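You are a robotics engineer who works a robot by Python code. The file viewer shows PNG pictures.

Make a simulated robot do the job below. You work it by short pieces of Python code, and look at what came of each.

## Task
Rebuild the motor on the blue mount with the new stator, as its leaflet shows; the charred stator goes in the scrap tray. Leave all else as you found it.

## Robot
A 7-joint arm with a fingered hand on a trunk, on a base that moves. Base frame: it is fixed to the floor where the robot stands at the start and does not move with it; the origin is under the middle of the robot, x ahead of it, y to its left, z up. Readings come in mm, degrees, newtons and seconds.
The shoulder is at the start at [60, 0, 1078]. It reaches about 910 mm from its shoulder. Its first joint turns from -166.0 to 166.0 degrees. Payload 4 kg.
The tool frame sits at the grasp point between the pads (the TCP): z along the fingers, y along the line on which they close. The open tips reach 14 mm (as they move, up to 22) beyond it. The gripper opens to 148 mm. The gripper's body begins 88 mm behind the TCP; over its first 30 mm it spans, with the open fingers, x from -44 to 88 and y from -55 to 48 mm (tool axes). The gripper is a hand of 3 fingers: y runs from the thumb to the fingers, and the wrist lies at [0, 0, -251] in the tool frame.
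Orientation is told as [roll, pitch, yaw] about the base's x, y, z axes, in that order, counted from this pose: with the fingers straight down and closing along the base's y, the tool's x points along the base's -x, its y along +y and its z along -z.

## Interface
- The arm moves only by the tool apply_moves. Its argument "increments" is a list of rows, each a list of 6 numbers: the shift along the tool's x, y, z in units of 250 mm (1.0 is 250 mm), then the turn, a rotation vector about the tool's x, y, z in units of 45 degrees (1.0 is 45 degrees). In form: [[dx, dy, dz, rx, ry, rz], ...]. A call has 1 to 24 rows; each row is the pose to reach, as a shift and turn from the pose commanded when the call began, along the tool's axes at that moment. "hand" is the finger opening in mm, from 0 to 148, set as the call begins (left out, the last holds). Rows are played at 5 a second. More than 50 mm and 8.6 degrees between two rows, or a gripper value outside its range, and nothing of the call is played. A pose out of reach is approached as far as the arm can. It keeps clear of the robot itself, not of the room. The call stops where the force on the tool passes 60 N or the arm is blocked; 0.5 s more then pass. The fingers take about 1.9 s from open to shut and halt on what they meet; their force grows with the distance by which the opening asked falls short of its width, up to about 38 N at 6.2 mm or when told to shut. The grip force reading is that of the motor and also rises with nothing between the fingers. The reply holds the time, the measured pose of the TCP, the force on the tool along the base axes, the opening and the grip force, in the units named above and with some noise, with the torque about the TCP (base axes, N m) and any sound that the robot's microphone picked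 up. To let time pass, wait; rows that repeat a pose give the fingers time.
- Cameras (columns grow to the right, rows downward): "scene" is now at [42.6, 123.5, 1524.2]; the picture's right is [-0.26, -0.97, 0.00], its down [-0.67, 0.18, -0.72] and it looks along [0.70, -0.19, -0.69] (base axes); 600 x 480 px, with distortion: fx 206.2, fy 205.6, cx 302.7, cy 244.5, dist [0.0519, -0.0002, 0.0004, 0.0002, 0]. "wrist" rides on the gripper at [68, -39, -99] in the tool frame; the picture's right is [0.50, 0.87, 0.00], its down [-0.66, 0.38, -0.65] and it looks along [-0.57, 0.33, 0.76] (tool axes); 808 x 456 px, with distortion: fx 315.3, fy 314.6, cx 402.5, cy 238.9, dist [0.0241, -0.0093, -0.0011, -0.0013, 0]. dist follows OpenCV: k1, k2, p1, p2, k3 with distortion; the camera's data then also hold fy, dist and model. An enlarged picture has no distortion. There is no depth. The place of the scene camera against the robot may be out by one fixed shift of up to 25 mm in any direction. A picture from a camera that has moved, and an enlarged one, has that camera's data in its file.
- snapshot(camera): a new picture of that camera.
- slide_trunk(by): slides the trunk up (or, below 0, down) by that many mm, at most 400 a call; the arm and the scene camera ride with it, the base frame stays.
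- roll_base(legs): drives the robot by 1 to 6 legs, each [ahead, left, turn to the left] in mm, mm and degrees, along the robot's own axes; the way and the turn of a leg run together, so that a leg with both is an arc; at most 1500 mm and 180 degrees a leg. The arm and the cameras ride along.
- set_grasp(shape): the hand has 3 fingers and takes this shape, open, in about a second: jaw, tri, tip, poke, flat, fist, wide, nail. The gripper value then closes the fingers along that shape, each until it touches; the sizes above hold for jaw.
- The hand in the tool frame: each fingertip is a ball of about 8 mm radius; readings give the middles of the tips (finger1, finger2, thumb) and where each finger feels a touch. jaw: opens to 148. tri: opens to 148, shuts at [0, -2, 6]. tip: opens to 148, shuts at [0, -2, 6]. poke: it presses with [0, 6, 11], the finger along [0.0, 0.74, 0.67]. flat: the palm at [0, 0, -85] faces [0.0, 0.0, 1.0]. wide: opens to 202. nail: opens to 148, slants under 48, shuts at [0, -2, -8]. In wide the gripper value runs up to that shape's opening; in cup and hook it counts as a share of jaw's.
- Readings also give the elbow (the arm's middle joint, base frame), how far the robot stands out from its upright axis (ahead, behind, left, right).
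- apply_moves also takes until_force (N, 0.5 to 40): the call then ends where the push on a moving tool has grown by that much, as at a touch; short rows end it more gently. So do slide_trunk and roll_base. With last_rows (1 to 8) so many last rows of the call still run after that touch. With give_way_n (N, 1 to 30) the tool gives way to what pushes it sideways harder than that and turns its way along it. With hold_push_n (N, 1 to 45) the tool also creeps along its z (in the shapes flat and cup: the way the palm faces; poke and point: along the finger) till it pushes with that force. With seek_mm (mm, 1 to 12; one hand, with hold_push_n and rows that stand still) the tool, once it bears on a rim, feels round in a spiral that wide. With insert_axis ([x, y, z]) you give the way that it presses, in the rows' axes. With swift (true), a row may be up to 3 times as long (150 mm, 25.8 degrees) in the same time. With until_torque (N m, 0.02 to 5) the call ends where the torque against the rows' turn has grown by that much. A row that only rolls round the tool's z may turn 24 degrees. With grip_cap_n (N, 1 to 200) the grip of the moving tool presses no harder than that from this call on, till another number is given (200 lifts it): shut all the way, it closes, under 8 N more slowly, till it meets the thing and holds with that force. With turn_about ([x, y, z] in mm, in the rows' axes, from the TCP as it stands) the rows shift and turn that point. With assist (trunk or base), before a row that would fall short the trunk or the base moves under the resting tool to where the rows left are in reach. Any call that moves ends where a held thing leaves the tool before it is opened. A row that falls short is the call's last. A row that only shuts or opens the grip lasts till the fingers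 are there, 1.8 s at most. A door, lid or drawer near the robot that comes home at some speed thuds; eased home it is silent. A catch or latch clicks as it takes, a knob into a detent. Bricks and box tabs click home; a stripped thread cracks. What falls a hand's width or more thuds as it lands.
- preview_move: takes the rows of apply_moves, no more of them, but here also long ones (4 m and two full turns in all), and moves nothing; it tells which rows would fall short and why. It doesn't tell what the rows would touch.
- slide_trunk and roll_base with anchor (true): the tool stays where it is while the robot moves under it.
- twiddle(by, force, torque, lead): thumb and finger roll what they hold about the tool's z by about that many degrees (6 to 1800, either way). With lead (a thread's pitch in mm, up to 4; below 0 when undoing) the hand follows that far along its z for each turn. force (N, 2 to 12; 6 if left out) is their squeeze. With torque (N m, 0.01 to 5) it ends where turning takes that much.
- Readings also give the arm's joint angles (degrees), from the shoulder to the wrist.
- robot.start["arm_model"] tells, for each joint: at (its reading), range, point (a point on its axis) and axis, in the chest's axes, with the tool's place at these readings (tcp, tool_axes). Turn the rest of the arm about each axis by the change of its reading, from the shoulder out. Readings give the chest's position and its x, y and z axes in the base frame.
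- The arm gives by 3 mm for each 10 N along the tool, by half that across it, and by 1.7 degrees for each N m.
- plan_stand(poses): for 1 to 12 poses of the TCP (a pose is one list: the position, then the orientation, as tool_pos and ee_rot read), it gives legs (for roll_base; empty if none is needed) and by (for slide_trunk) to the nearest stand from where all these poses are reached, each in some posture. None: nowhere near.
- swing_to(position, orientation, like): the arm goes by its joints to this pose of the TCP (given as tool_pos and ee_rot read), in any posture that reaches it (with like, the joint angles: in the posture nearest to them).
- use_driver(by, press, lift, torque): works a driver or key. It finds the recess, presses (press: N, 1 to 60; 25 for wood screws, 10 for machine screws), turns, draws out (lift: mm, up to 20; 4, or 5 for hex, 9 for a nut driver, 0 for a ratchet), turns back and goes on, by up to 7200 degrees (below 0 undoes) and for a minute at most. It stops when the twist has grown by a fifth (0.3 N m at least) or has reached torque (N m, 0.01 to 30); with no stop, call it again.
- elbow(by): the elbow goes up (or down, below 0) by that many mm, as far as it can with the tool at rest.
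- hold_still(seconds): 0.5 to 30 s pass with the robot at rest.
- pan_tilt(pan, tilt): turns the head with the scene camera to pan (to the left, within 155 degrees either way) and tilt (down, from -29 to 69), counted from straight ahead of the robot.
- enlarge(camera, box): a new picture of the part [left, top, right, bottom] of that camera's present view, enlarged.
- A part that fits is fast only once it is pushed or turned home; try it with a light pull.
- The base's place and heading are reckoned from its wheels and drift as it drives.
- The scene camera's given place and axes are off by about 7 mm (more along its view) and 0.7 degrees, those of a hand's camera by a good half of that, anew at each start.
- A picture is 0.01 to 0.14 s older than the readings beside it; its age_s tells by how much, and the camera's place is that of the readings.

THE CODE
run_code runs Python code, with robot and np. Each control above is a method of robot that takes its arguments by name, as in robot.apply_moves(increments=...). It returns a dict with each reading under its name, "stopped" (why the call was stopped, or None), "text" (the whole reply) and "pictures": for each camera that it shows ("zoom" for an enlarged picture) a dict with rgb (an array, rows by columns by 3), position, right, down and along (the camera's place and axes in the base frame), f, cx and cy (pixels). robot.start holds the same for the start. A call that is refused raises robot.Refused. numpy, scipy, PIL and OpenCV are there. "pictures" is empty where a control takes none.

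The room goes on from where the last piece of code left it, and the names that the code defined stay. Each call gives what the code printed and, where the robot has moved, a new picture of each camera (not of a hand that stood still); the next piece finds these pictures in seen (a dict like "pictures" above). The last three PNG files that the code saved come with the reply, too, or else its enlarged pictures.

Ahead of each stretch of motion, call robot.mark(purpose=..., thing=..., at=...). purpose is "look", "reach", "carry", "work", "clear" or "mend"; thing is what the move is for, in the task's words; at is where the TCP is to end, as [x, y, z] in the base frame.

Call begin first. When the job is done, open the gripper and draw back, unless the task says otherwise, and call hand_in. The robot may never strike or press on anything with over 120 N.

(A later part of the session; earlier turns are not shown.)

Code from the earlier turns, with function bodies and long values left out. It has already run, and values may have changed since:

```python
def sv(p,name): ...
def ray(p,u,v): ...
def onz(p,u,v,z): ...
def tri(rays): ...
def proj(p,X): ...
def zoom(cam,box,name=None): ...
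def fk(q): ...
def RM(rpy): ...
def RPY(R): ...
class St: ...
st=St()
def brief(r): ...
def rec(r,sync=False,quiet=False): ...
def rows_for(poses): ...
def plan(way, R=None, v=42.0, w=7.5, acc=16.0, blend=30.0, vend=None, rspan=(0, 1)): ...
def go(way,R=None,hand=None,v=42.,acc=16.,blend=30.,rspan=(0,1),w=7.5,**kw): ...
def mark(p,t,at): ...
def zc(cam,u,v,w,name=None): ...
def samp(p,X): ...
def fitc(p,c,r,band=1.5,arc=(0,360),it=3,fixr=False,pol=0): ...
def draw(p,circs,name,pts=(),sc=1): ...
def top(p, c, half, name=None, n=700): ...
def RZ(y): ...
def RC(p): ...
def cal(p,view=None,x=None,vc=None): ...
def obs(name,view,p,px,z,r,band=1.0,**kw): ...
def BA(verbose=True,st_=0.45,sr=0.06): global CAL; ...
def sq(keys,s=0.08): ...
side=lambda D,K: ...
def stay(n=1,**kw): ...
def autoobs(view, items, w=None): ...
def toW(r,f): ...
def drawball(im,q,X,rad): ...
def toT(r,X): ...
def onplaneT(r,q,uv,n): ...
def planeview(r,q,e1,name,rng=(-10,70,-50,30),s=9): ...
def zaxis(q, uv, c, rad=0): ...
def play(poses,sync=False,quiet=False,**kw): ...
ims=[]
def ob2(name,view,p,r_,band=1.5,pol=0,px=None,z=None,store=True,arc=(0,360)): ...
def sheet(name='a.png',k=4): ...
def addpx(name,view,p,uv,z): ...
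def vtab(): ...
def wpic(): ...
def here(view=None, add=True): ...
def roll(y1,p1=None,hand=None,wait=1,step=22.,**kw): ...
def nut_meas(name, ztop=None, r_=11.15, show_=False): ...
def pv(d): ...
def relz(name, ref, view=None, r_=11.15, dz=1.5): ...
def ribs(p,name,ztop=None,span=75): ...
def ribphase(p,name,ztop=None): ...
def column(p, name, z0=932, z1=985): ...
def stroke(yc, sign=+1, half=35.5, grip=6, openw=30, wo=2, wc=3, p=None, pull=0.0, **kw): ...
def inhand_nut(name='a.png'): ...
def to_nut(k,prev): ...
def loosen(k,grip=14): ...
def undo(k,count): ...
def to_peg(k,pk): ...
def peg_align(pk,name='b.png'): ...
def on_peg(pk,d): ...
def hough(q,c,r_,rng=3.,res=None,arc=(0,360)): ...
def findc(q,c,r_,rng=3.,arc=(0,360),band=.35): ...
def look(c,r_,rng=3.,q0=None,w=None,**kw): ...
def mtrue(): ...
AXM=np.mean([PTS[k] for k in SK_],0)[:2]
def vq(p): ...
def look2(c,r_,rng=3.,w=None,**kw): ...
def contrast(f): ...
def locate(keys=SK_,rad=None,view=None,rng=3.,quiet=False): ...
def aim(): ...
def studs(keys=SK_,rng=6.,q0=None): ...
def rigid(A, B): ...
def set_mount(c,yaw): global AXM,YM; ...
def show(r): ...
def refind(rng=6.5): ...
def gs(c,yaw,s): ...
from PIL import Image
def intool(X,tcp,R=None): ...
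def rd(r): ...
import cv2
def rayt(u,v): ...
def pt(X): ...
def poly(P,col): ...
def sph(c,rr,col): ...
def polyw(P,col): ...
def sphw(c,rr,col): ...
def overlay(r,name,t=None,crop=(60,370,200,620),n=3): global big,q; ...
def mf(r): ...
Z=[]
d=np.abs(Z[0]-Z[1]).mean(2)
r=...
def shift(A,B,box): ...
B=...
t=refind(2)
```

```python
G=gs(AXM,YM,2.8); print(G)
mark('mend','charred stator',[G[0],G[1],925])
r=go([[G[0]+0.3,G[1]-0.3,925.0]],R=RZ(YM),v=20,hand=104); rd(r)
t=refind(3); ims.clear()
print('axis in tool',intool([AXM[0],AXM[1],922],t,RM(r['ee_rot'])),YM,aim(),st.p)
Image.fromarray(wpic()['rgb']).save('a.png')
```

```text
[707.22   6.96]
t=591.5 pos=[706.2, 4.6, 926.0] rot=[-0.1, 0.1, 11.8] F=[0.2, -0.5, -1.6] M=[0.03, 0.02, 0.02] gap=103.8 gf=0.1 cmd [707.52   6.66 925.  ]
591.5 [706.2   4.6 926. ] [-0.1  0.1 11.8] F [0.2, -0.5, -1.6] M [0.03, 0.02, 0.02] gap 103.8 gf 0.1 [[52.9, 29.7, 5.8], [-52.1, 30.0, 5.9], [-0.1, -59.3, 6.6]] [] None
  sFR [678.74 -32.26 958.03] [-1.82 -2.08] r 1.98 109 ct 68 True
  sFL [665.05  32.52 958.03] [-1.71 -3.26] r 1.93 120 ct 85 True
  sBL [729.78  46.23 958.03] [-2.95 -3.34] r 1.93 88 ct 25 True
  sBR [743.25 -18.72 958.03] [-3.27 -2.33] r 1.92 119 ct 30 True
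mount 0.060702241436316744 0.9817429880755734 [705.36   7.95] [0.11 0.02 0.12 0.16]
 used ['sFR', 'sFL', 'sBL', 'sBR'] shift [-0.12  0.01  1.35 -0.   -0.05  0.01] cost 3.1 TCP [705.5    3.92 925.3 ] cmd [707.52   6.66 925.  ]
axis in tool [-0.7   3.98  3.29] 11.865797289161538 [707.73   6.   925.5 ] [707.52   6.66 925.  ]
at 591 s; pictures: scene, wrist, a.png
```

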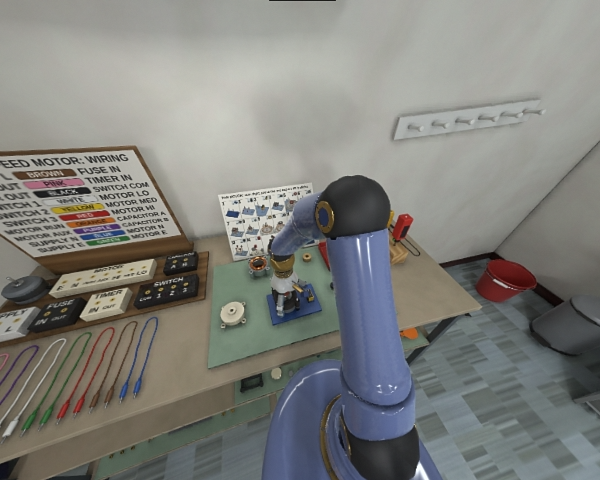

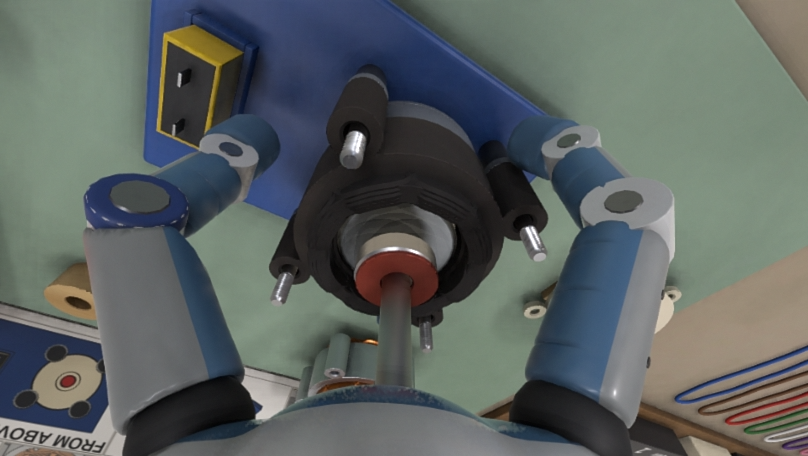

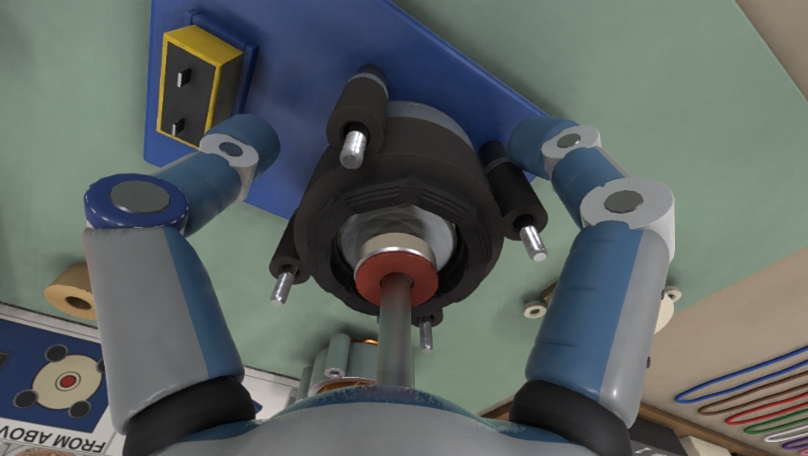

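```python
r=play([(st.p+np.array([0.3,0.9,-0.5]),st.R)]*2,quiet=True); rd(r)
t=refind(3); ims.clear()
print('axis in tool',intool([AXM[0],AXM[1],922],t,RM(r['ee_rot'])),YM,aim(),st.p)
Image.fromarray(wpic()['rgb']).save('a.png')
```

```text
592.0 [706.8   5.8 924.9] [-0.1  0.1 11.8] F [0.3, 0.0, -0.4] M [-0.02, 0.0, -0.02] gap 103.8 gf 0.1 [[52.9, 29.7, 5.8], [-52.1, 30.0, 5.9], [-0.1, -59.3, 6.6]] [] None
  sFR [679.86 -30.78 958.03] [0.55 1.17] r 2.00 106 ct 67 True
  sFL [666.22  33.87 958.03] [ 0.76 -0.13] r 1.92 120 ct 103 True
  sBL [730.9   47.39 958.03] [-0.51 -0.46] r 1.92 119 ct 38 True
  sBR [744.42 -17.28 958.03] [-0.84  0.82] r 1.92 120 ct 32 True
mount -0.02636264317117301 0.980068833761599 [706.61   9.37] [0.06 0.04 0.   0.04]
 used ['sFR', 'sFL', 'sBL', 'sBR'] shift [-0.01  0.03  1.42  0.   -0.02 -0.01] cost 2.6 TCP [706.88   6.75 925.36] cmd [707.82   7.56 924.5 ]
axis in tool [-0.27  2.63  3.36] 11.839434645990364 [708.06   6.86 924.97] [707.82   7.56 924.5 ]
at 592 s; pictures: scene, wrist, a.png
```

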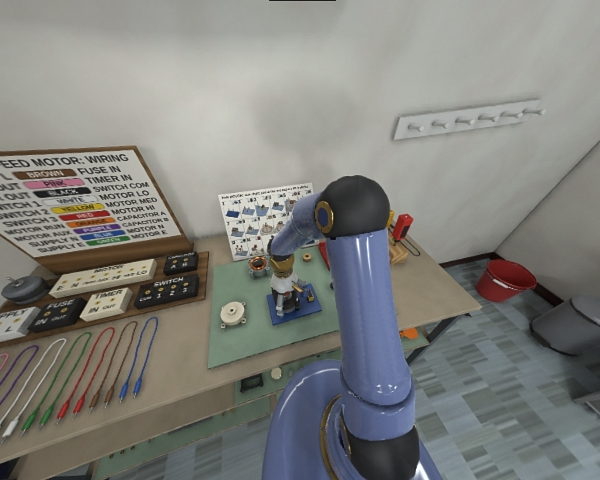

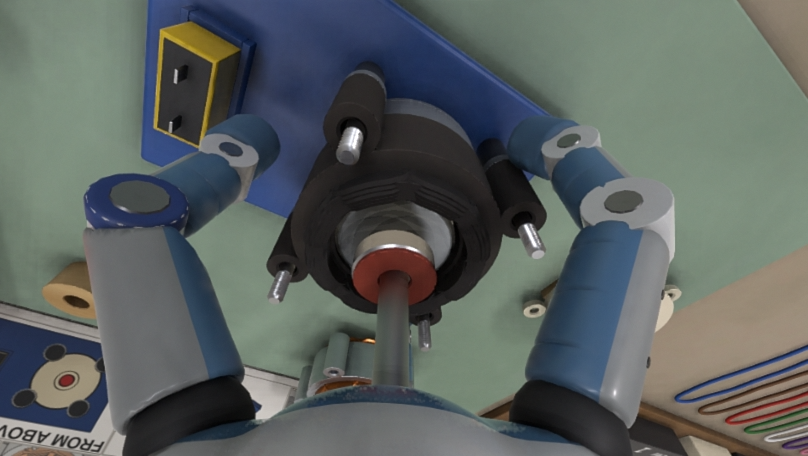

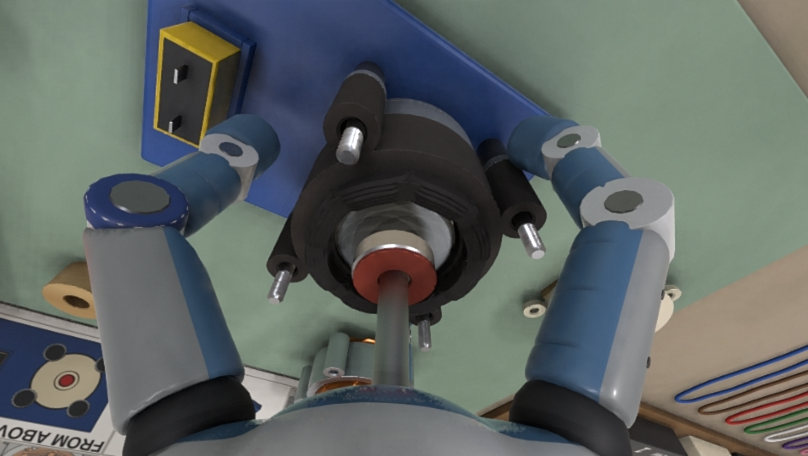

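```python
mark('work','charred stator',[707.8,7.5,935])
p0=st.p.copy()
def bad(r):
    m=mf(r); return bool(r['stopped']) or m[2]>2.5 or np.hypot(m[0],m[1])>4
r=stay(1,hand=0,grip_cap_n=7,quiet=True); rd(r)
r=stay(3,quiet=True); rd(r)
ok=not bad(r)
if ok:
    for dz in (1.0,2,3,4.5,6):
        r=play([(p0+np.array([0,0,dz]),st.R)]*3,quiet=True); print(dz,end=' '); rd(r)
        if bad(r): ok=False; break
if not ok:
    r=stay(2,hand=104,quiet=True); rd(r)
```

```text
594.1 [703.9   5.2 926.2] [-0.1  0.1 11. ] F [-7.1, -3.8, 5.6] M [-0.32, 0.11, -0.54] gap 72.0 gf 0.1 [[39.7, 21.6, 5.7], [-43.2, 25.0, 5.1], [0.4, -41.2, 6.3]] ['mean force: [-1.56, -1.25, 1.37]'] None
595.0 [705.9   5.2 927. ] [-0.1  0.2 11. ] F [-1.8, -3.7, 4.3] M [0.12, -0.05, -0.12] gap 68.8 gf 7.2 [[36.4, 17.9, 4.6], [-42.8, 26.9, 6.3], [-0.3, -37.3, 5.4]] ['mean force: [-4.63, -3.97, 5.82]', 'touch: [[33.6, 18.2, 4.9], [-41.4, 26.6, 6.2], [-1.5, -34.4, 4.9]]'] None
596.4 [705.9   8.4 925.2] [ 0.2 -0.1 12.1] F [0.3, 0.3, 0.5] M [-0.01, 0.01, -0.01] gap 100.5 gf 0.2 [[50.8, 29.5, 5.3], [-52.0, 30.9, 6.1], [-0.1, -60.1, 6.1]] ['mean force: [-0.73, -1.57, 2.53]'] None
at 596 s; pictures: scene, wrist
```

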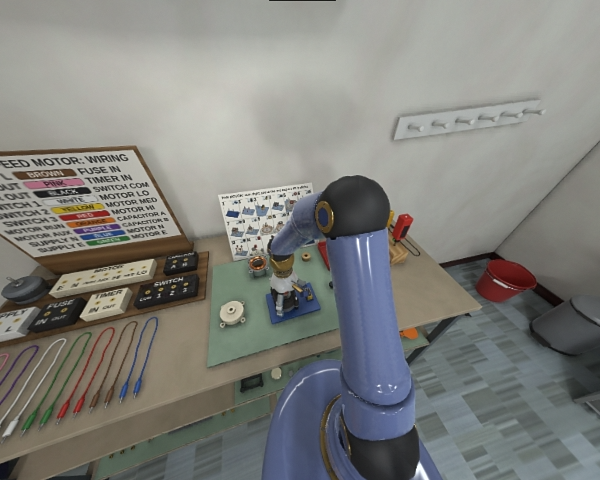

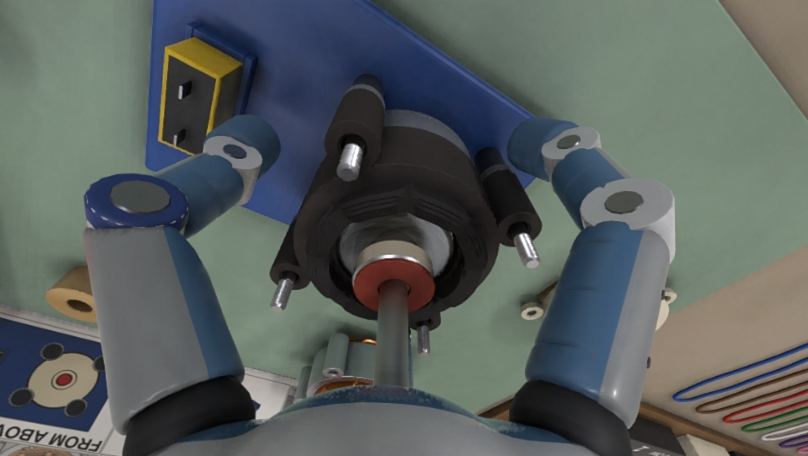

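```python
set_mount(AXM+np.array([3.0,3.0]),YM)
t=refind(5); t=refind(2); ims.clear()
print('axis in tool',intool([AXM[0],AXM[1],922],t,RM(r['ee_rot'])),YM,aim(),st.p)
Image.fromarray(wpic()['rgb']).save('a.png')
```

```text
sFR [684.27 -27.19 958.03] [0.72 0.33] r 2.00 108 ct 68 True
  sFL [670.2   38.12 958.03] [ 0.48 -0.31] r 1.94 120 ct 63 True
  sBL [735.49  52.08 958.03] [-0.18 -0.18] r 1.94 119 ct 36 True
  sBR [749.45 -13.22 958.03] [-0.05  0.47] r 1.94 120 ct 30 True
mount 0.25576408534233847 0.9906492906710491 [710.48  12.98] [0.06 0.04 0.   0.04]
 used ['sFR', 'sFL', 'sBL', 'sBR'] shift [-0.01  0.03  0.66 -0.   -0.02 -0.01] cost 0.8 TCP [706.97   8.07 925.86] cmd [707.82   7.56 924.5 ]
  sFR [684.26 -27.19 958.03] [-0.34 -0.17] r 1.99 112 ct 61 True
  sFL [670.18  38.1  958.03] [-0.29 -0.76] r 1.94 120 ct 61 True
  sBL [735.5   52.08 958.03] [-0.86 -0.9 ] r 1.94 120 ct 36 True
  sBR [749.44 -13.22 958.03] [-1.04 -0.32] r 1.94 119 ct 29 True
mount 0.003360051524183559 0.9906879194533004 [710.47  12.97] [0.05 0.03 0.01 0.04]
 used ['sFR', 'sFL', 'sBL', 'sBR'] shift [-0.02  0.02  0.65  0.   -0.02 -0.01] cost 0.7 TCP [706.96   8.07 925.84] cmd [707.82   7.56 924.5 ]
axis in tool [-4.45  4.04  3.87] 12.098558782856886 [707.72   6.72 924.7 ] [707.82   7.56 924.5 ]
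at 596 s; pictures: scene, wrist, a.png
```

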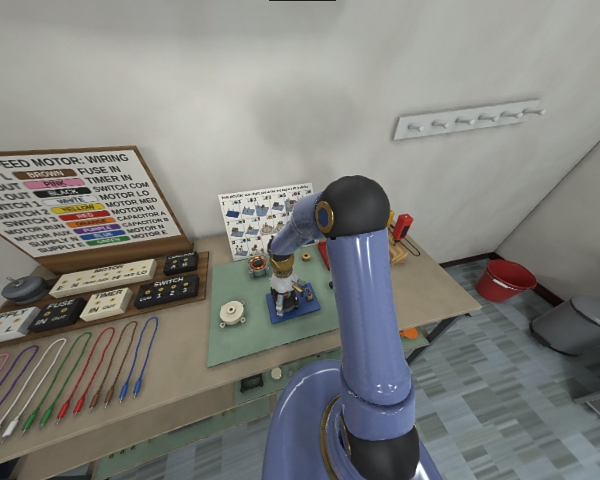

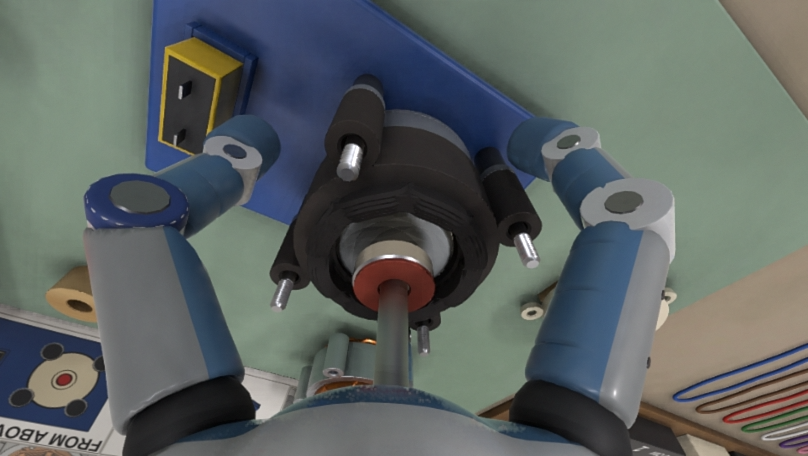

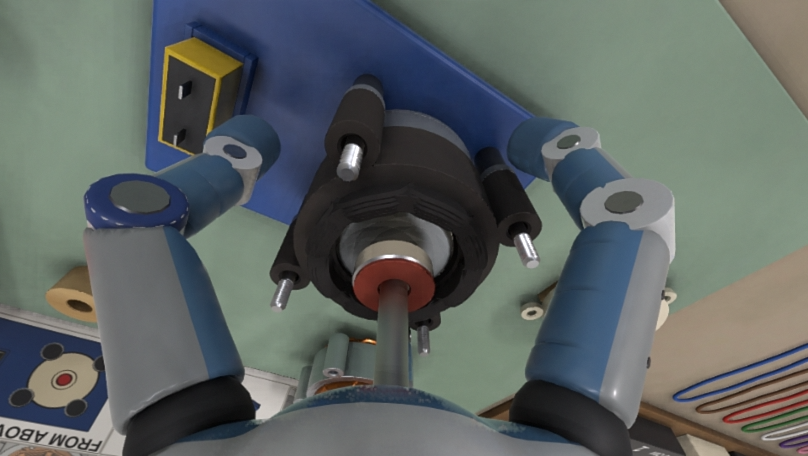

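```python
ey=RZ(YM)[:,1]; ex=-RZ(YM)[:,0]
def tf(v): return np.round([v@ex,v@ey,v[2]],2)
def rd2(r,tag=''):
    tl=[l for l in r['text'].split('\n') if l.startswith('touch')]
    print(tag,r['clock'],np.round(r['tool_pos'],1),'mF',tf(mf(r)),'F',tf(np.array(r['contact_force'])),'M',tf(np.array(r['moment'])),'gap',r['finger_gap'],'gf',r['gripper_force'],r['fingertips'],tl,r['stopped'] or '')
off=np.array([0.8,0.0,0])
def at_s(s,z): 
    g=gs(AXM,YM,s); return np.array([g[0],g[1],z])+off
mark('look','charred stator',at_s(-13,925))
r=go([at_s(-9.5,925)],R=RZ(YM),v=20); 
r=stay(3,quiet=True); rd2(r,'base'); F0=mf(r)
s_=-9.5
while s_>-19:
    s_-=1.2
    r=play([(at_s(s_,925),st.R)]*3,quiet=True); rd2(r,'s=%.1f'%s_)
    if np.linalg.norm(mf(r)-F0)>3.8: break
t=locate(quiet=True); ims.clear()
print('axis in tool',intool([AXM[0],AXM[1],922],t,RM(r['ee_rot'])))
a=zc('wrist',270,160,150,'a.png')
```

```text
t=597.2 pos=[707.4, 22.9, 925.1] rot=[0.1, 0.0, 12.1] F=[0.2, -0.9, -1.0] M=[-0.01, -0.04, -0.04] gap=100.5 gf=0.0 cmd [709.28  22.26 925.  ]
base 597.9 [707.4  22.7 925.1] mF [ 0.12 -0.06 -0.3 ] F [-0.74 -1.07 -0.4 ] M [-0.01 -0.01 -0.01] gap 100.5 gf 0.1 [[50.8, 29.5, 5.3], [-52.0, 30.9, 6.1], [-0.1, -60.1, 6.1]] [] 
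s=-10.7 598.6 [707.8  23.2 926.3] mF [ 0.12 -0.08 -0.13] F [ 0.03 -0.31  0.6 ] M [0.03 0.01 0.  ] gap 100.5 gf 0.1 [[50.8, 29.5, 5.3], [-52.0, 30.9, 6.1], [-0.1, -60.1, 6.1]] [] 
s=-11.9 599.3 [708.3  23.8 925.9] mF [-0.02 -0.18  0.38] F [-0.11 -1.   -0.2 ] M [-0.01  0.02 -0.03] gap 100.6 gf 0.0 [[50.8, 29.5, 5.3], [-52.0, 30.9, 6.1], [-0.1, -60.1, 6.1]] [] 
s=-13.1 600.0 [707.2  24.3 925.9] mF [ 0.04 -0.65  0.39] F [-0.09 -0.9   0.7 ] M [-0.01 -0.03 -0.02] gap 100.4 gf 0.1 [[50.8, 29.5, 5.3], [-52.0, 30.9, 6.1], [-0.8, -61.1, 6.5]] [] 
s=-14.3 600.7 [706.8  25.  925.1] mF [-0.22 -0.87 -0.13] F [ 0.14 -1.26 -0.5 ] M [0. 0. 0.] gap 100.7 gf 0.1 [[50.8, 29.5, 5.3], [-52.0, 30.9, 6.1], [-0.8, -61.1, 6.5]] [] 
s=-15.5 601.6 [707.5  26.5 926. ] mF [-1.24 -1.78 -0.06] F [-2.63 -2.71 -0.2 ] M [ 0.01 -0.01 -0.11] gap 101.1 gf 0.1 [[50.8, 29.5, 5.3], [-52.0, 30.9, 6.1], [-0.2, -61.9, 6.5]] [] 
s=-16.7 602.3 [706.   27.5 925.5] mF [-2.55 -2.54 -0.48] F [-2.86 -2.35  0.7 ] M [ 0.07 -0.11 -0.14] gap 101.2 gf 0.0 [[50.8, 29.5, 5.3], [-52.0, 30.9, 6.1], [-0.2, -61.9, 6.5]] [] 
s=-17.9 603.0 [706.1  29.5 926. ] mF [-4.14 -3.17 -1.35] F [-4.18 -1.86 -0.2 ] M [ 0.09 -0.13 -0.13] gap 101.0 gf 0.1 [[50.8, 29.5, 5.3], [-52.0, 30.9, 6.1], [-0.3, -62.3, 5.5]] [] 
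 used ['sFR', 'sFL', 'sBL', 'sBR'] shift [-1.15 -0.99 -0.01 -0.   -0.01 -0.01] cost 5.8 TCP [705.59  28.21 925.86] cmd [707.52  30.48 925.  ]
axis in tool [ -1.6  -15.94   3.77]
at 604 s; pictures: scene, wrist, a.png
```

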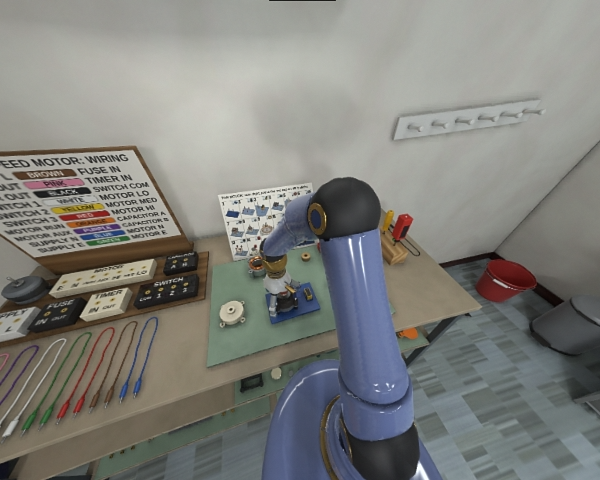

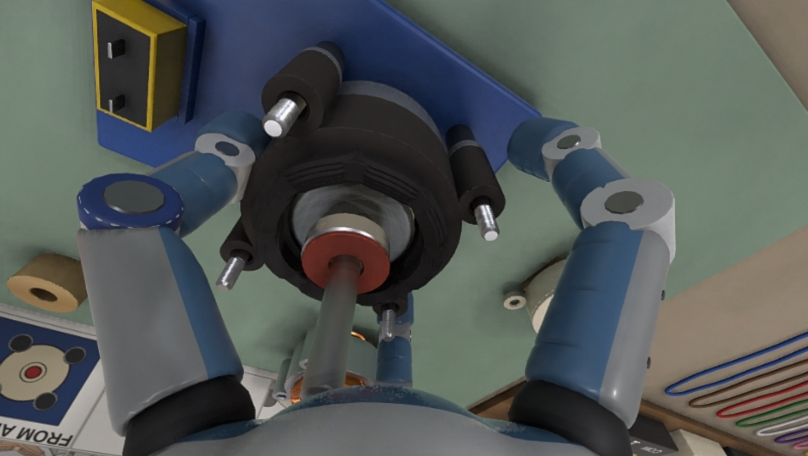

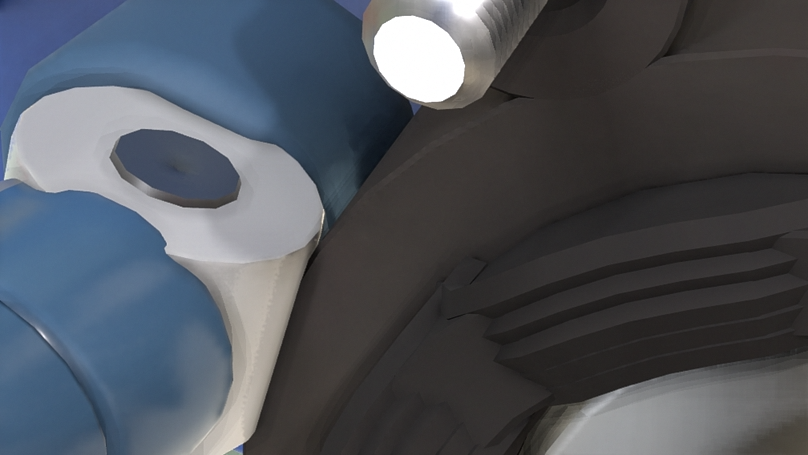

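```python
pb=st.p.copy()
for dx,dz in [(-0.7,0),(-1.4,0),(-2.1,0),(-1.4,1.0),(-1.4,2.5),(-1.4,4.5),(-1.4,7.5)]:
    r=play([(pb+ex*dx+np.array([0,0,dz]),st.R)]*3,quiet=True); rd2(r,'dx=%.1f dz=%.1f'%(dx,dz))
    if np.linalg.norm(mf(r))>9: break
t=locate(quiet=True); ims.clear()
print('axis in tool',intool([AXM[0],AXM[1],922],t,RM(r['ee_rot'])))
a=zc('wrist',270,160,150,'a.png')
```

```text
dx=-0.7 dz=0.0 604.2 [706.3  29.7 926. ] mF [-3.61 -3.32 -0.74] F [-2.28 -2.07 -0.6 ] M [ 0.09 -0.15 -0.09] gap 100.9 gf 0.1 [[50.8, 29.5, 5.3], [-52.0, 30.9, 6.1], [0.3, -61.8, 5.8]] [] 
dx=-1.4 dz=0.0 604.9 [705.9  28.7 925.4] mF [-2.21 -2.59 -0.71] F [-1.66 -2.    0.6 ] M [ 0.08 -0.11 -0.09] gap 100.9 gf 0.0 [[50.8, 29.5, 5.3], [-52.0, 30.9, 6.1], [0.3, -61.8, 5.8]] [] 
dx=-2.1 dz=0.0 605.7 [704.5  27.8 926.8] mF [-1.8  -2.45 -0.2 ] F [-2.88 -3.88 -0.2 ] M [-0.01  0.03 -0.21] gap 101.0 gf 0.1 [[50.8, 29.5, 5.3], [-52.0, 30.9, 6.1], [0.3, -61.8, 5.8]] [] 
dx=-1.4 dz=1.0 606.6 [705.6  29.  926.8] mF [-2.55 -2.39  0.54] F [-1.4  -2.26  0.6 ] M [-0.02 -0.07 -0.04] gap 101.0 gf 0.1 [[50.8, 29.5, 5.3], [-52.0, 30.9, 6.1], [0.3, -61.8, 5.8]] [] 
dx=-1.4 dz=2.5 607.3 [705.6  29.2 928.6] mF [-1.63 -2.41  0.93] F [-1.77 -2.07  0.2 ] M [ 0.03 -0.06 -0.08] gap 101.0 gf 0.0 [[50.8, 29.5, 5.3], [-52.0, 30.9, 6.1], [0.3, -61.8, 5.8]] [] 
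dx=-1.4 dz=4.5 608.0 [706.2  29.  929.4] mF [-2.06 -1.74  0.02] F [-2.1  -1.19  0.9 ] M [ 0.02 -0.06 -0.06] gap 101.0 gf 0.0 [[50.8, 29.5, 5.3], [-52.0, 30.9, 6.1], [0.3, -61.8, 5.8]] [] 
dx=-1.4 dz=7.5 608.7 [705.1  29.7 932.7] mF [-1.8  -1.83 -0.23] F [-1.59 -1.19 -1.2 ] M [ 0.03 -0.03 -0.07] gap 101.0 gf 0.0 [[50.8, 29.5, 5.3], [-52.0, 30.9, 6.1], [0.3, -61.8, 5.8]] [] 
 used ['sFR', 'sFL', 'sBL', 'sBR'] shift [-1.1  -2.    1.11  0.01 -0.03 -0.01] cost 7.0 TCP [703.78  27.68 933.35] cmd [706.15  30.18 932.5 ]
axis in tool [ -3.43 -15.85  11.27]
at 609 s; pictures: scene, wrist, a.png
```

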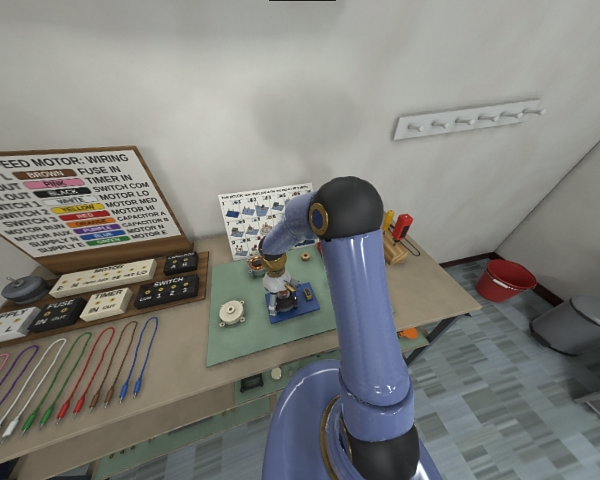

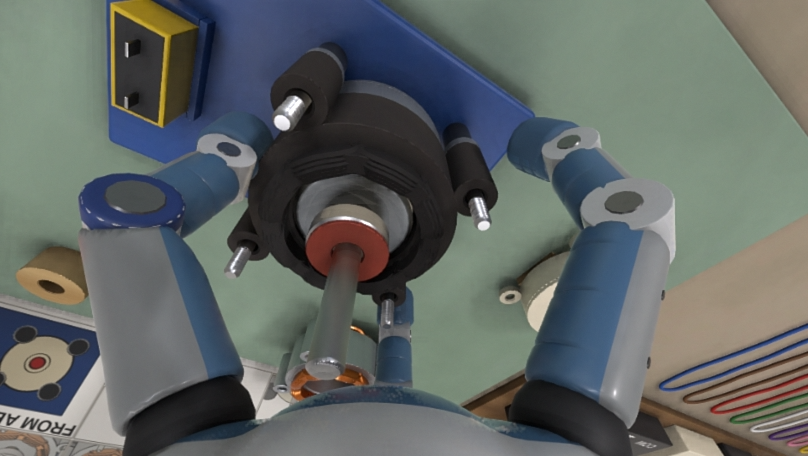

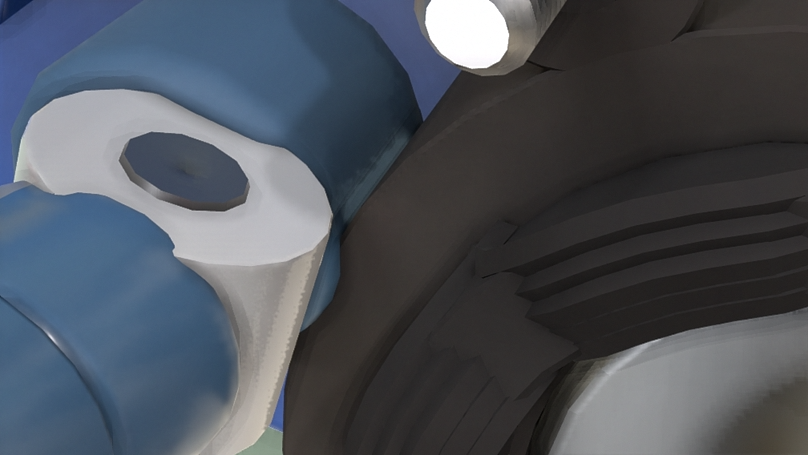

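```python
def rd3(r,tag=''):
    tl=[l for l in r['text'].split('\n') if l.startswith('touch')]
    print(tag,'mF',tf(mf(r)),'F',tf(np.array(r['contact_force'])),'M',tf(np.array(r['moment'])),r['fingertips'][2],tl,r['stopped'] or '')
k=0
for dx in [0,1.2,2.4,3.6,4.8,6.5,8.5,10.5]:
    cxx=dx-2.0
    k+=1
    dz=7.5-1.0*k
    p=pb+ex*dx+ey*(cxx**2/96)+np.array([0,0,dz])
    r=play([(p,st.R)]*3,quiet=True); rd3(r,'dx=%.1f dz=%.1f'%(dx,dz))
    if np.linalg.norm(mf(r))>8: break
t=locate(quiet=True); ims.clear()
print('axis in tool',intool([AXM[0],AXM[1],922],t,RM(r['ee_rot'])))
a=zc('wrist',270,160,150,'a.png')
```

```text
dx=0.0 dz=6.5 mF [-1.83 -1.97  0.22] F [-1.98 -2.54  0.5 ] M [ 0.04 -0.04 -0.05] [0.3, -61.8, 5.8] [] 
dx=1.2 dz=5.5 mF [-1.94 -1.59 -0.22] F [-1.07 -2.12 -0.8 ] M [ 0.01 -0.03 -0.04] [0.3, -61.8, 5.8] [] 
dx=2.4 dz=4.5 mF [ 2.06 -1.29 -0.15] F [ 6.39 -1.68 -2.5 ] M [ 0.1  -0.26  0.49] [0.3, -61.8, 5.8] [] 
dx=3.6 dz=3.5 mF [ 2.08 -1.37  0.07] F [ 1.99 -0.73 -0.4 ] M [ 0.03 -0.02  0.1 ] [0.3, -61.8, 5.8] [] 
dx=4.8 dz=2.5 mF [ 2.84 -1.4  -0.56] F [ 1.29 -1.61  0.8 ] M [0.04 0.05 0.06] [0.3, -61.8, 5.8] [] 
dx=6.5 dz=1.5 mF [ 1.02 -1.36  1.14] F [ 0.19 -0.55  0.8 ] M [0.04 0.04 0.03] [0.3, -61.8, 5.8] [] 
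dx=8.5 dz=0.5 mF [ 0.75 -1.12  0.74] F [ 1.64 -0.45  1.  ] M [-0.05  0.05  0.07] [-0.5, -60.8, 5.7] [] 
dx=10.5 dz=-0.5 mF [ 0.76 -0.79  0.62] F [ 1.06 -1.25  1.1 ] M [0.04 0.04 0.04] [0.4, -61.9, 6.0] [] 
 used [] shift [0. 0. 0. 0. 0. 0.] cost 0.0 TCP [717.13  34.38 924.78] cmd [717.63  33.41 924.5 ]
axis in tool [ 11.1  -19.49   2.71]
at 616 s; pictures: scene, wrist, a.png
```

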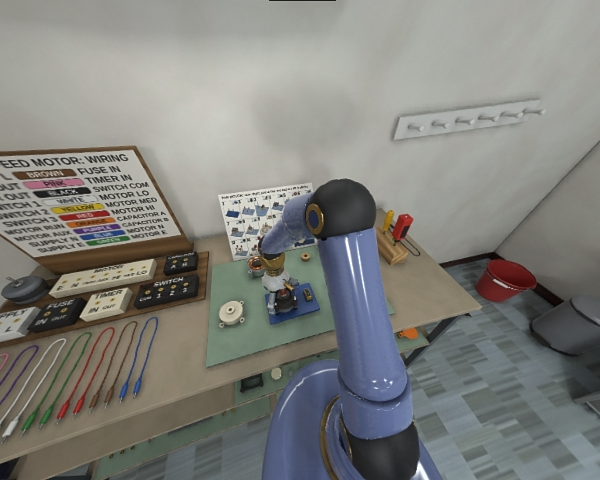

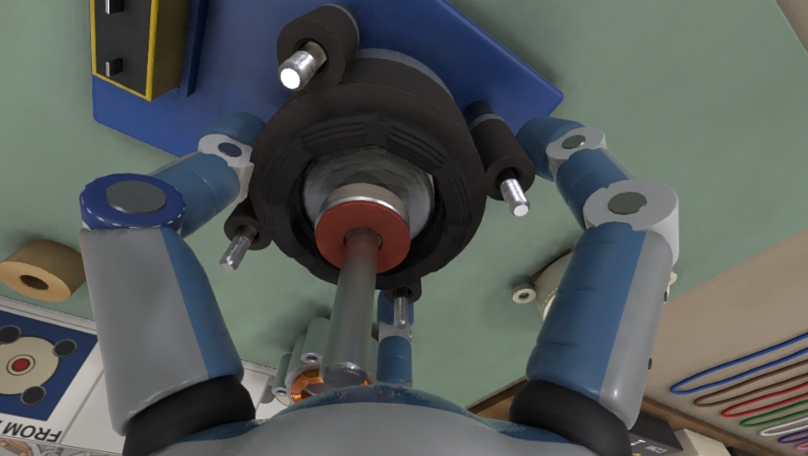

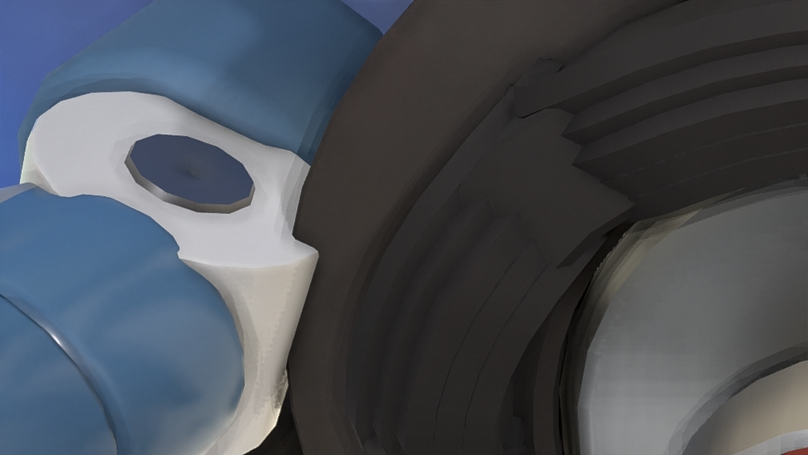

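```python
Zs=[]
for i in range(6):
    if i: r=robot.hold_still(seconds=0.5); st.last=r; rd3(r)
    Zs.append(zc('wrist',235,165,190)['rgb'][::2,::2])
Image.fromarray(np.vstack([np.hstack(Zs[0:2]),np.hstack(Zs[2:4]),np.hstack(Zs[4:6])])).save('a.png')
```

```text
mF [ 1.61 -1.41 -0.19] F [ 2.32 -2.54 -2.5 ] M [ 0.14 -0.03  0.11] [0.4, -61.9, 6.0] [] 
 mF [ 1.16 -0.89  0.02] F [ 1.87 -0.81  1.6 ] M [0.03 0.03 0.1 ] [0.4, -61.9, 6.0] [] 
 mF [ 1.46 -1.26 -0.3 ] F [ 0.51 -0.01  1.  ] M [0.05 0.07 0.02] [-0.4, -60.6, 5.7] [] 
 mF [ 1.64 -1.13 -0.33] F [ 1.61 -1.57 -2.6 ] M [ 0.09 -0.04  0.11] [-0.4, -60.6, 5.7] [] 
 mF [ 1.78 -0.51 -0.15] F [ 1.54 -0.43  0.3 ] M [0.03 0.   0.06] [-0.4, -60.6, 5.7] []
at 618 s; pictures: scene, wrist, a.png
```

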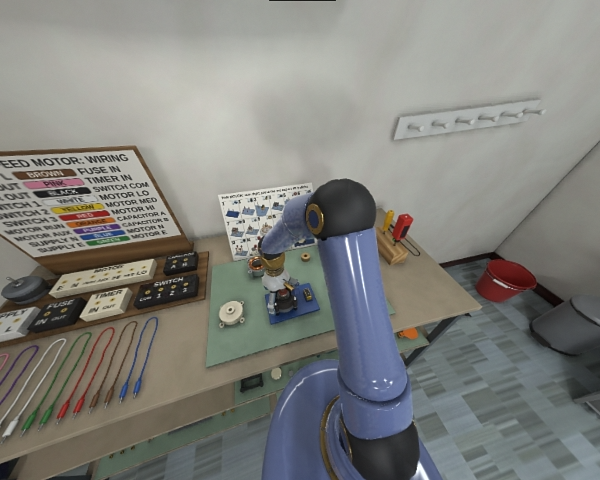

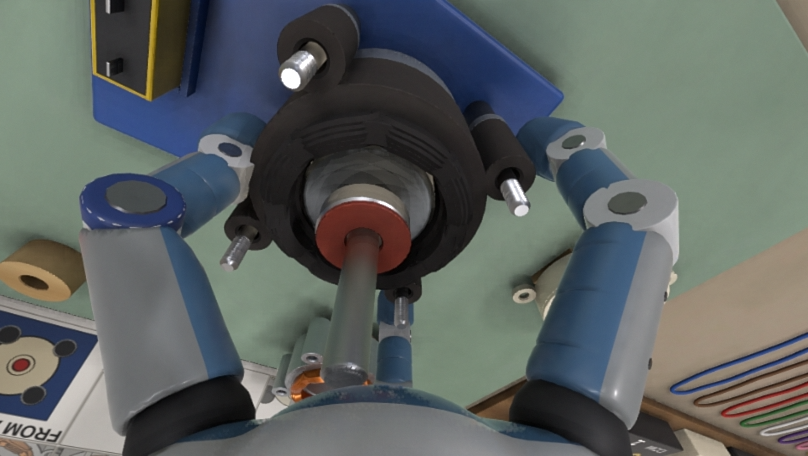

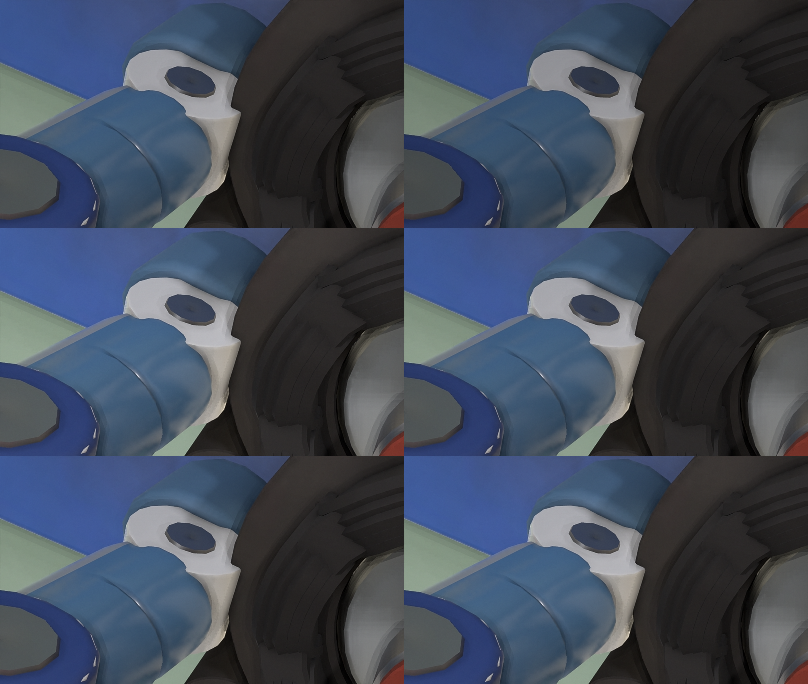

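```python
t=refind(6); ims.clear()
print('axis in tool',intool([AXM[0],AXM[1],922],t,RM(r['ee_rot'])),YM,aim(),st.p,r['tool_pos'])
Image.fromarray(wpic()['rgb']).save('a.png')
```

```text
sFR [683.54 -22.99 958.03] [-1.04  4.04] r 1.96 120 ct 246 True
  sFL [669.66  42.78 958.03] [-0.8   3.92] r 1.96 120 ct 182 True
  sBL [735.37  56.61 958.03] [-0.98  3.63] r 1.95 118 ct 32 True
  sBR [749.16  -9.13 958.03] [-1.32  3.78] r 1.95 117 ct 24 True
mount -0.2035442008346201 0.9964698606978413 [709.63  16.94] [0.05 0.03 0.02 0.05]
 used ['sFR', 'sFL', 'sBL', 'sBR'] shift [-0.03  0.03  0.24 -0.01 -0.02 -0.01] cost 0.5 TCP [717.14  34.63 925.11] cmd [717.63  33.41 924.5 ]
axis in tool [ 11.14 -15.68   3.01] 11.895014582022265 [717.46  32.22 925.03] [717.63  33.41 924.5 ] [717.1, 33.6, 923.8]
at 618 s; pictures: scene, wrist, a.png
```

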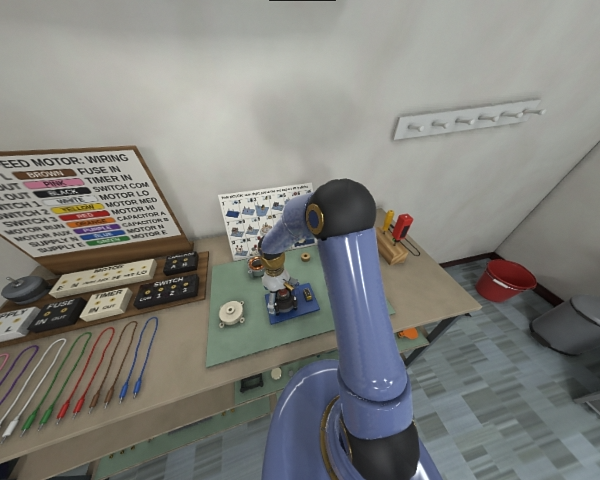

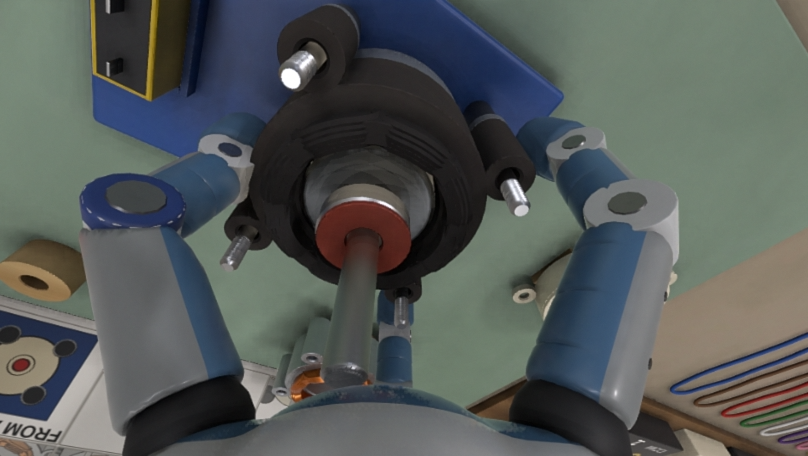

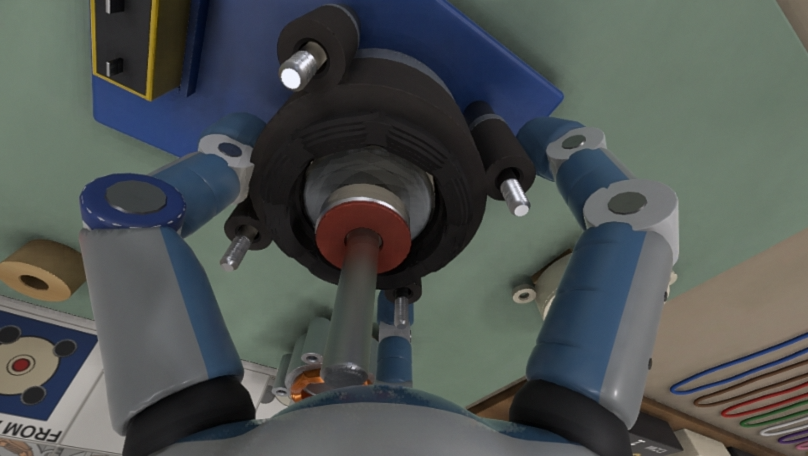

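```python
y0=np.degrees(np.arctan2(-st.R[0,1],st.R[1,1])); print(y0)
tipw=st.p+st.R@np.array([0,-60,6.])
n_=np.array([AXM[0],AXM[1],0])-(t+st.R@np.array([0,-61,6.])); n_[2]=0; n_/=np.linalg.norm(n_)
print('square at',np.degrees(np.arctan2(-n_[0],n_[1])))
tw=tipw+n_*1.5
def rd4(r,tag,Rr):
    tl=[l for l in r['text'].split('\n') if l.startswith('touch')]
    e_y=Rr[:,1]; e_x=-Rr[:,0]
    f=lambda v: np.round([v@e_x,v@e_y,v[2]],2)
    print(tag,'mF',f(mf(r)),'F',f(np.array(r['contact_force'])),'M',f(np.array(r['moment'])),r['fingertips'],tl,r['stopped'] or '')
for dy in [7,12,14,16,21]:
    Rr=RZ(y0+dy)
    r=play([(tw-Rr@np.array([0,-60,6.]),Rr)]*3,quiet=True); rd4(r,'dyaw %.0f'%dy,Rr)
    if np.linalg.norm(mf(r))>8: break
t=refind(6); ims.clear()
print('axis in tool',intool([AXM[0],AXM[1],922],t,RM(r['ee_rot'])),YM)
Image.fromarray(wpic()['rgb']).save('a.png')
```

```text
12.098558782856882
square at 25.81754280265591
dyaw 7 mF [ 1.23 -1.97 -0.72] F [ 0.48 -1.97 -0.8 ] M [0.09 0.02 0.03] [[52.6, 30.4, 5.4], [-52.0, 30.9, 6.1], [0.1, -61.6, 6.3]] [] 
dyaw 12 mF [-0.24 -2.42  0.02] F [ 0.77 -1.22 -0.2 ] M [ 0.05 -0.01  0.03] [[52.6, 30.4, 5.4], [-52.0, 30.9, 6.1], [0.1, -61.6, 6.3]] [] 
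dyaw 14 mF [ 0.1  -1.66 -0.33] F [-0.34 -1.84 -0.2 ] M [-0.01 -0.04 -0.03] [[52.6, 30.4, 5.4], [-52.0, 30.9, 6.1], [-0.7, -60.5, 5.8]] [] 
dyaw 16 mF [-0.62 -1.37 -0.05] F [-0.01 -0.45  0.5 ] M [ 0.02 -0.01 -0.06] [[52.6, 30.4, 5.4], [-52.0, 30.9, 6.1], [-0.7, -60.5, 5.8]] [] 
dyaw 21 mF [-1.06 -1.12 -0.04] F [-2.4  -0.94 -0.2 ] M [-0.03  0.02 -0.12] [[52.6, 30.4, 5.4], [-52.0, 30.9, 6.1], [-0.7, -60.5, 5.8]] [] 
  sFR [682.44 -23.45 958.03] [-1.17 -0.48] r 2.01 116 ct 77 True
  sFL [668.69  41.09 958.03] [-1.02 -1.88] r 1.92 112 ct 38 True
  sBL [730.97  53.01 958.03] [-4.69 -3.84] r 2.04 95 ct 7 False
  sBR [744.48  -9.92 958.03] [-5.07 -0.84] r 1.94 79 ct 61 False
mount 0.12731875199630102 0.9792259093426712 [708.52  15.84] [0. 0.]
 used ['sFR', 'sFL'] shift [-0.39 -1.08  1.46  0.01  0.    0.  ] cost 3.7 TCP [694.95  24.76 925.93] cmd [696.78  26.36 924.5 ]
axis in tool [ -6.49 -14.89   3.88] 12.022333334018565
at 622 s; pictures: scene, wrist, a.png
```

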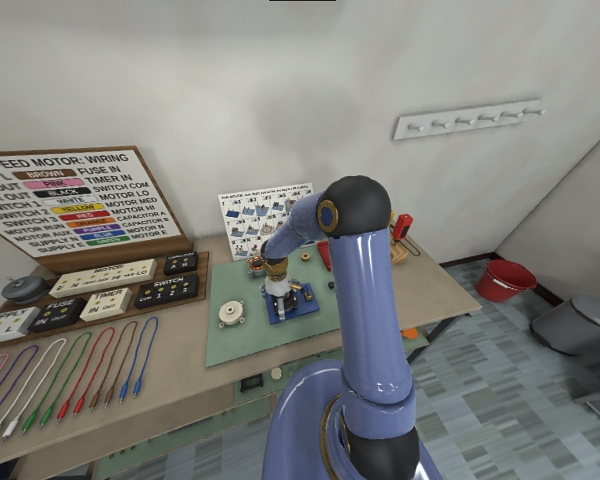

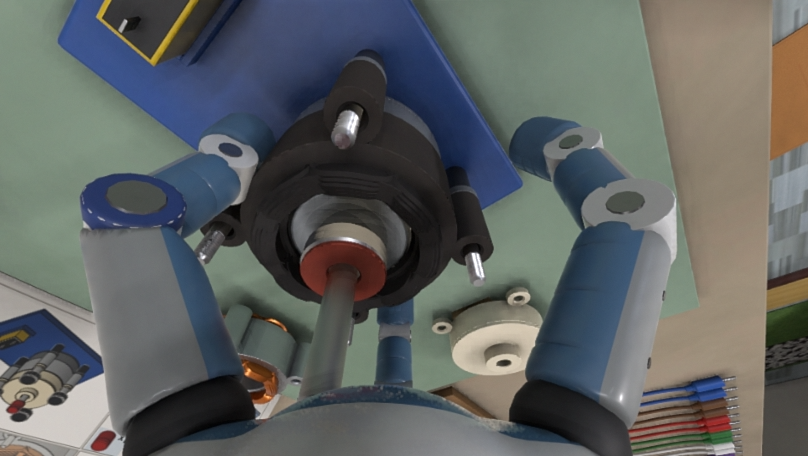

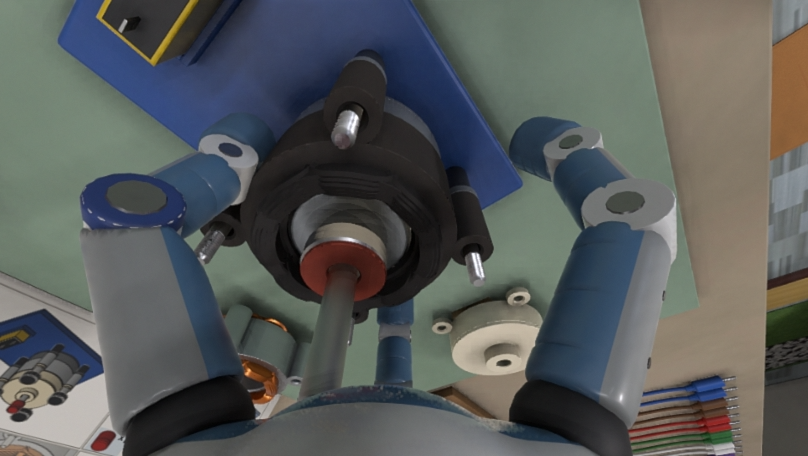

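```python
Rr=RZ(y0+12.0)
tw2=tw+n_*2.0
for dn,dz in [(0,0),(0,1.5),(0,3.5),(0,6),(0,3),(0,0)]:
    r=play([(tw2+n_*dn+np.array([0,0,dz])-Rr@np.array([0,-60,6.]),Rr)]*3,quiet=True); rd4(r,'dz %.1f'%dz,Rr)
    if np.linalg.norm(mf(r))>9: break
t=refind(6); ims.clear()
print('axis in tool',intool([AXM[0],AXM[1],922],t,RM(r['ee_rot'])),YM)
Image.fromarray(wpic()['rgb']).save('a.png')
```

```text
Traceback (most recent call last):
  File "code146", line 4, in <module>
    r=play([(tw2+n_*dn+np.array([0,0,dz])-Rr@np.array([0,-60,6.]),Rr)]*3,quiet=True); rd4(r,'dz %.1f'%dz,Rr)
  File "code34", line 7, in play
    r=robot.apply_moves(increments=rows_for(poses),**kw)
Refused: row 1 steps farther than a row can; nothing moved
at 622 s; pictures: scene, wrist
```

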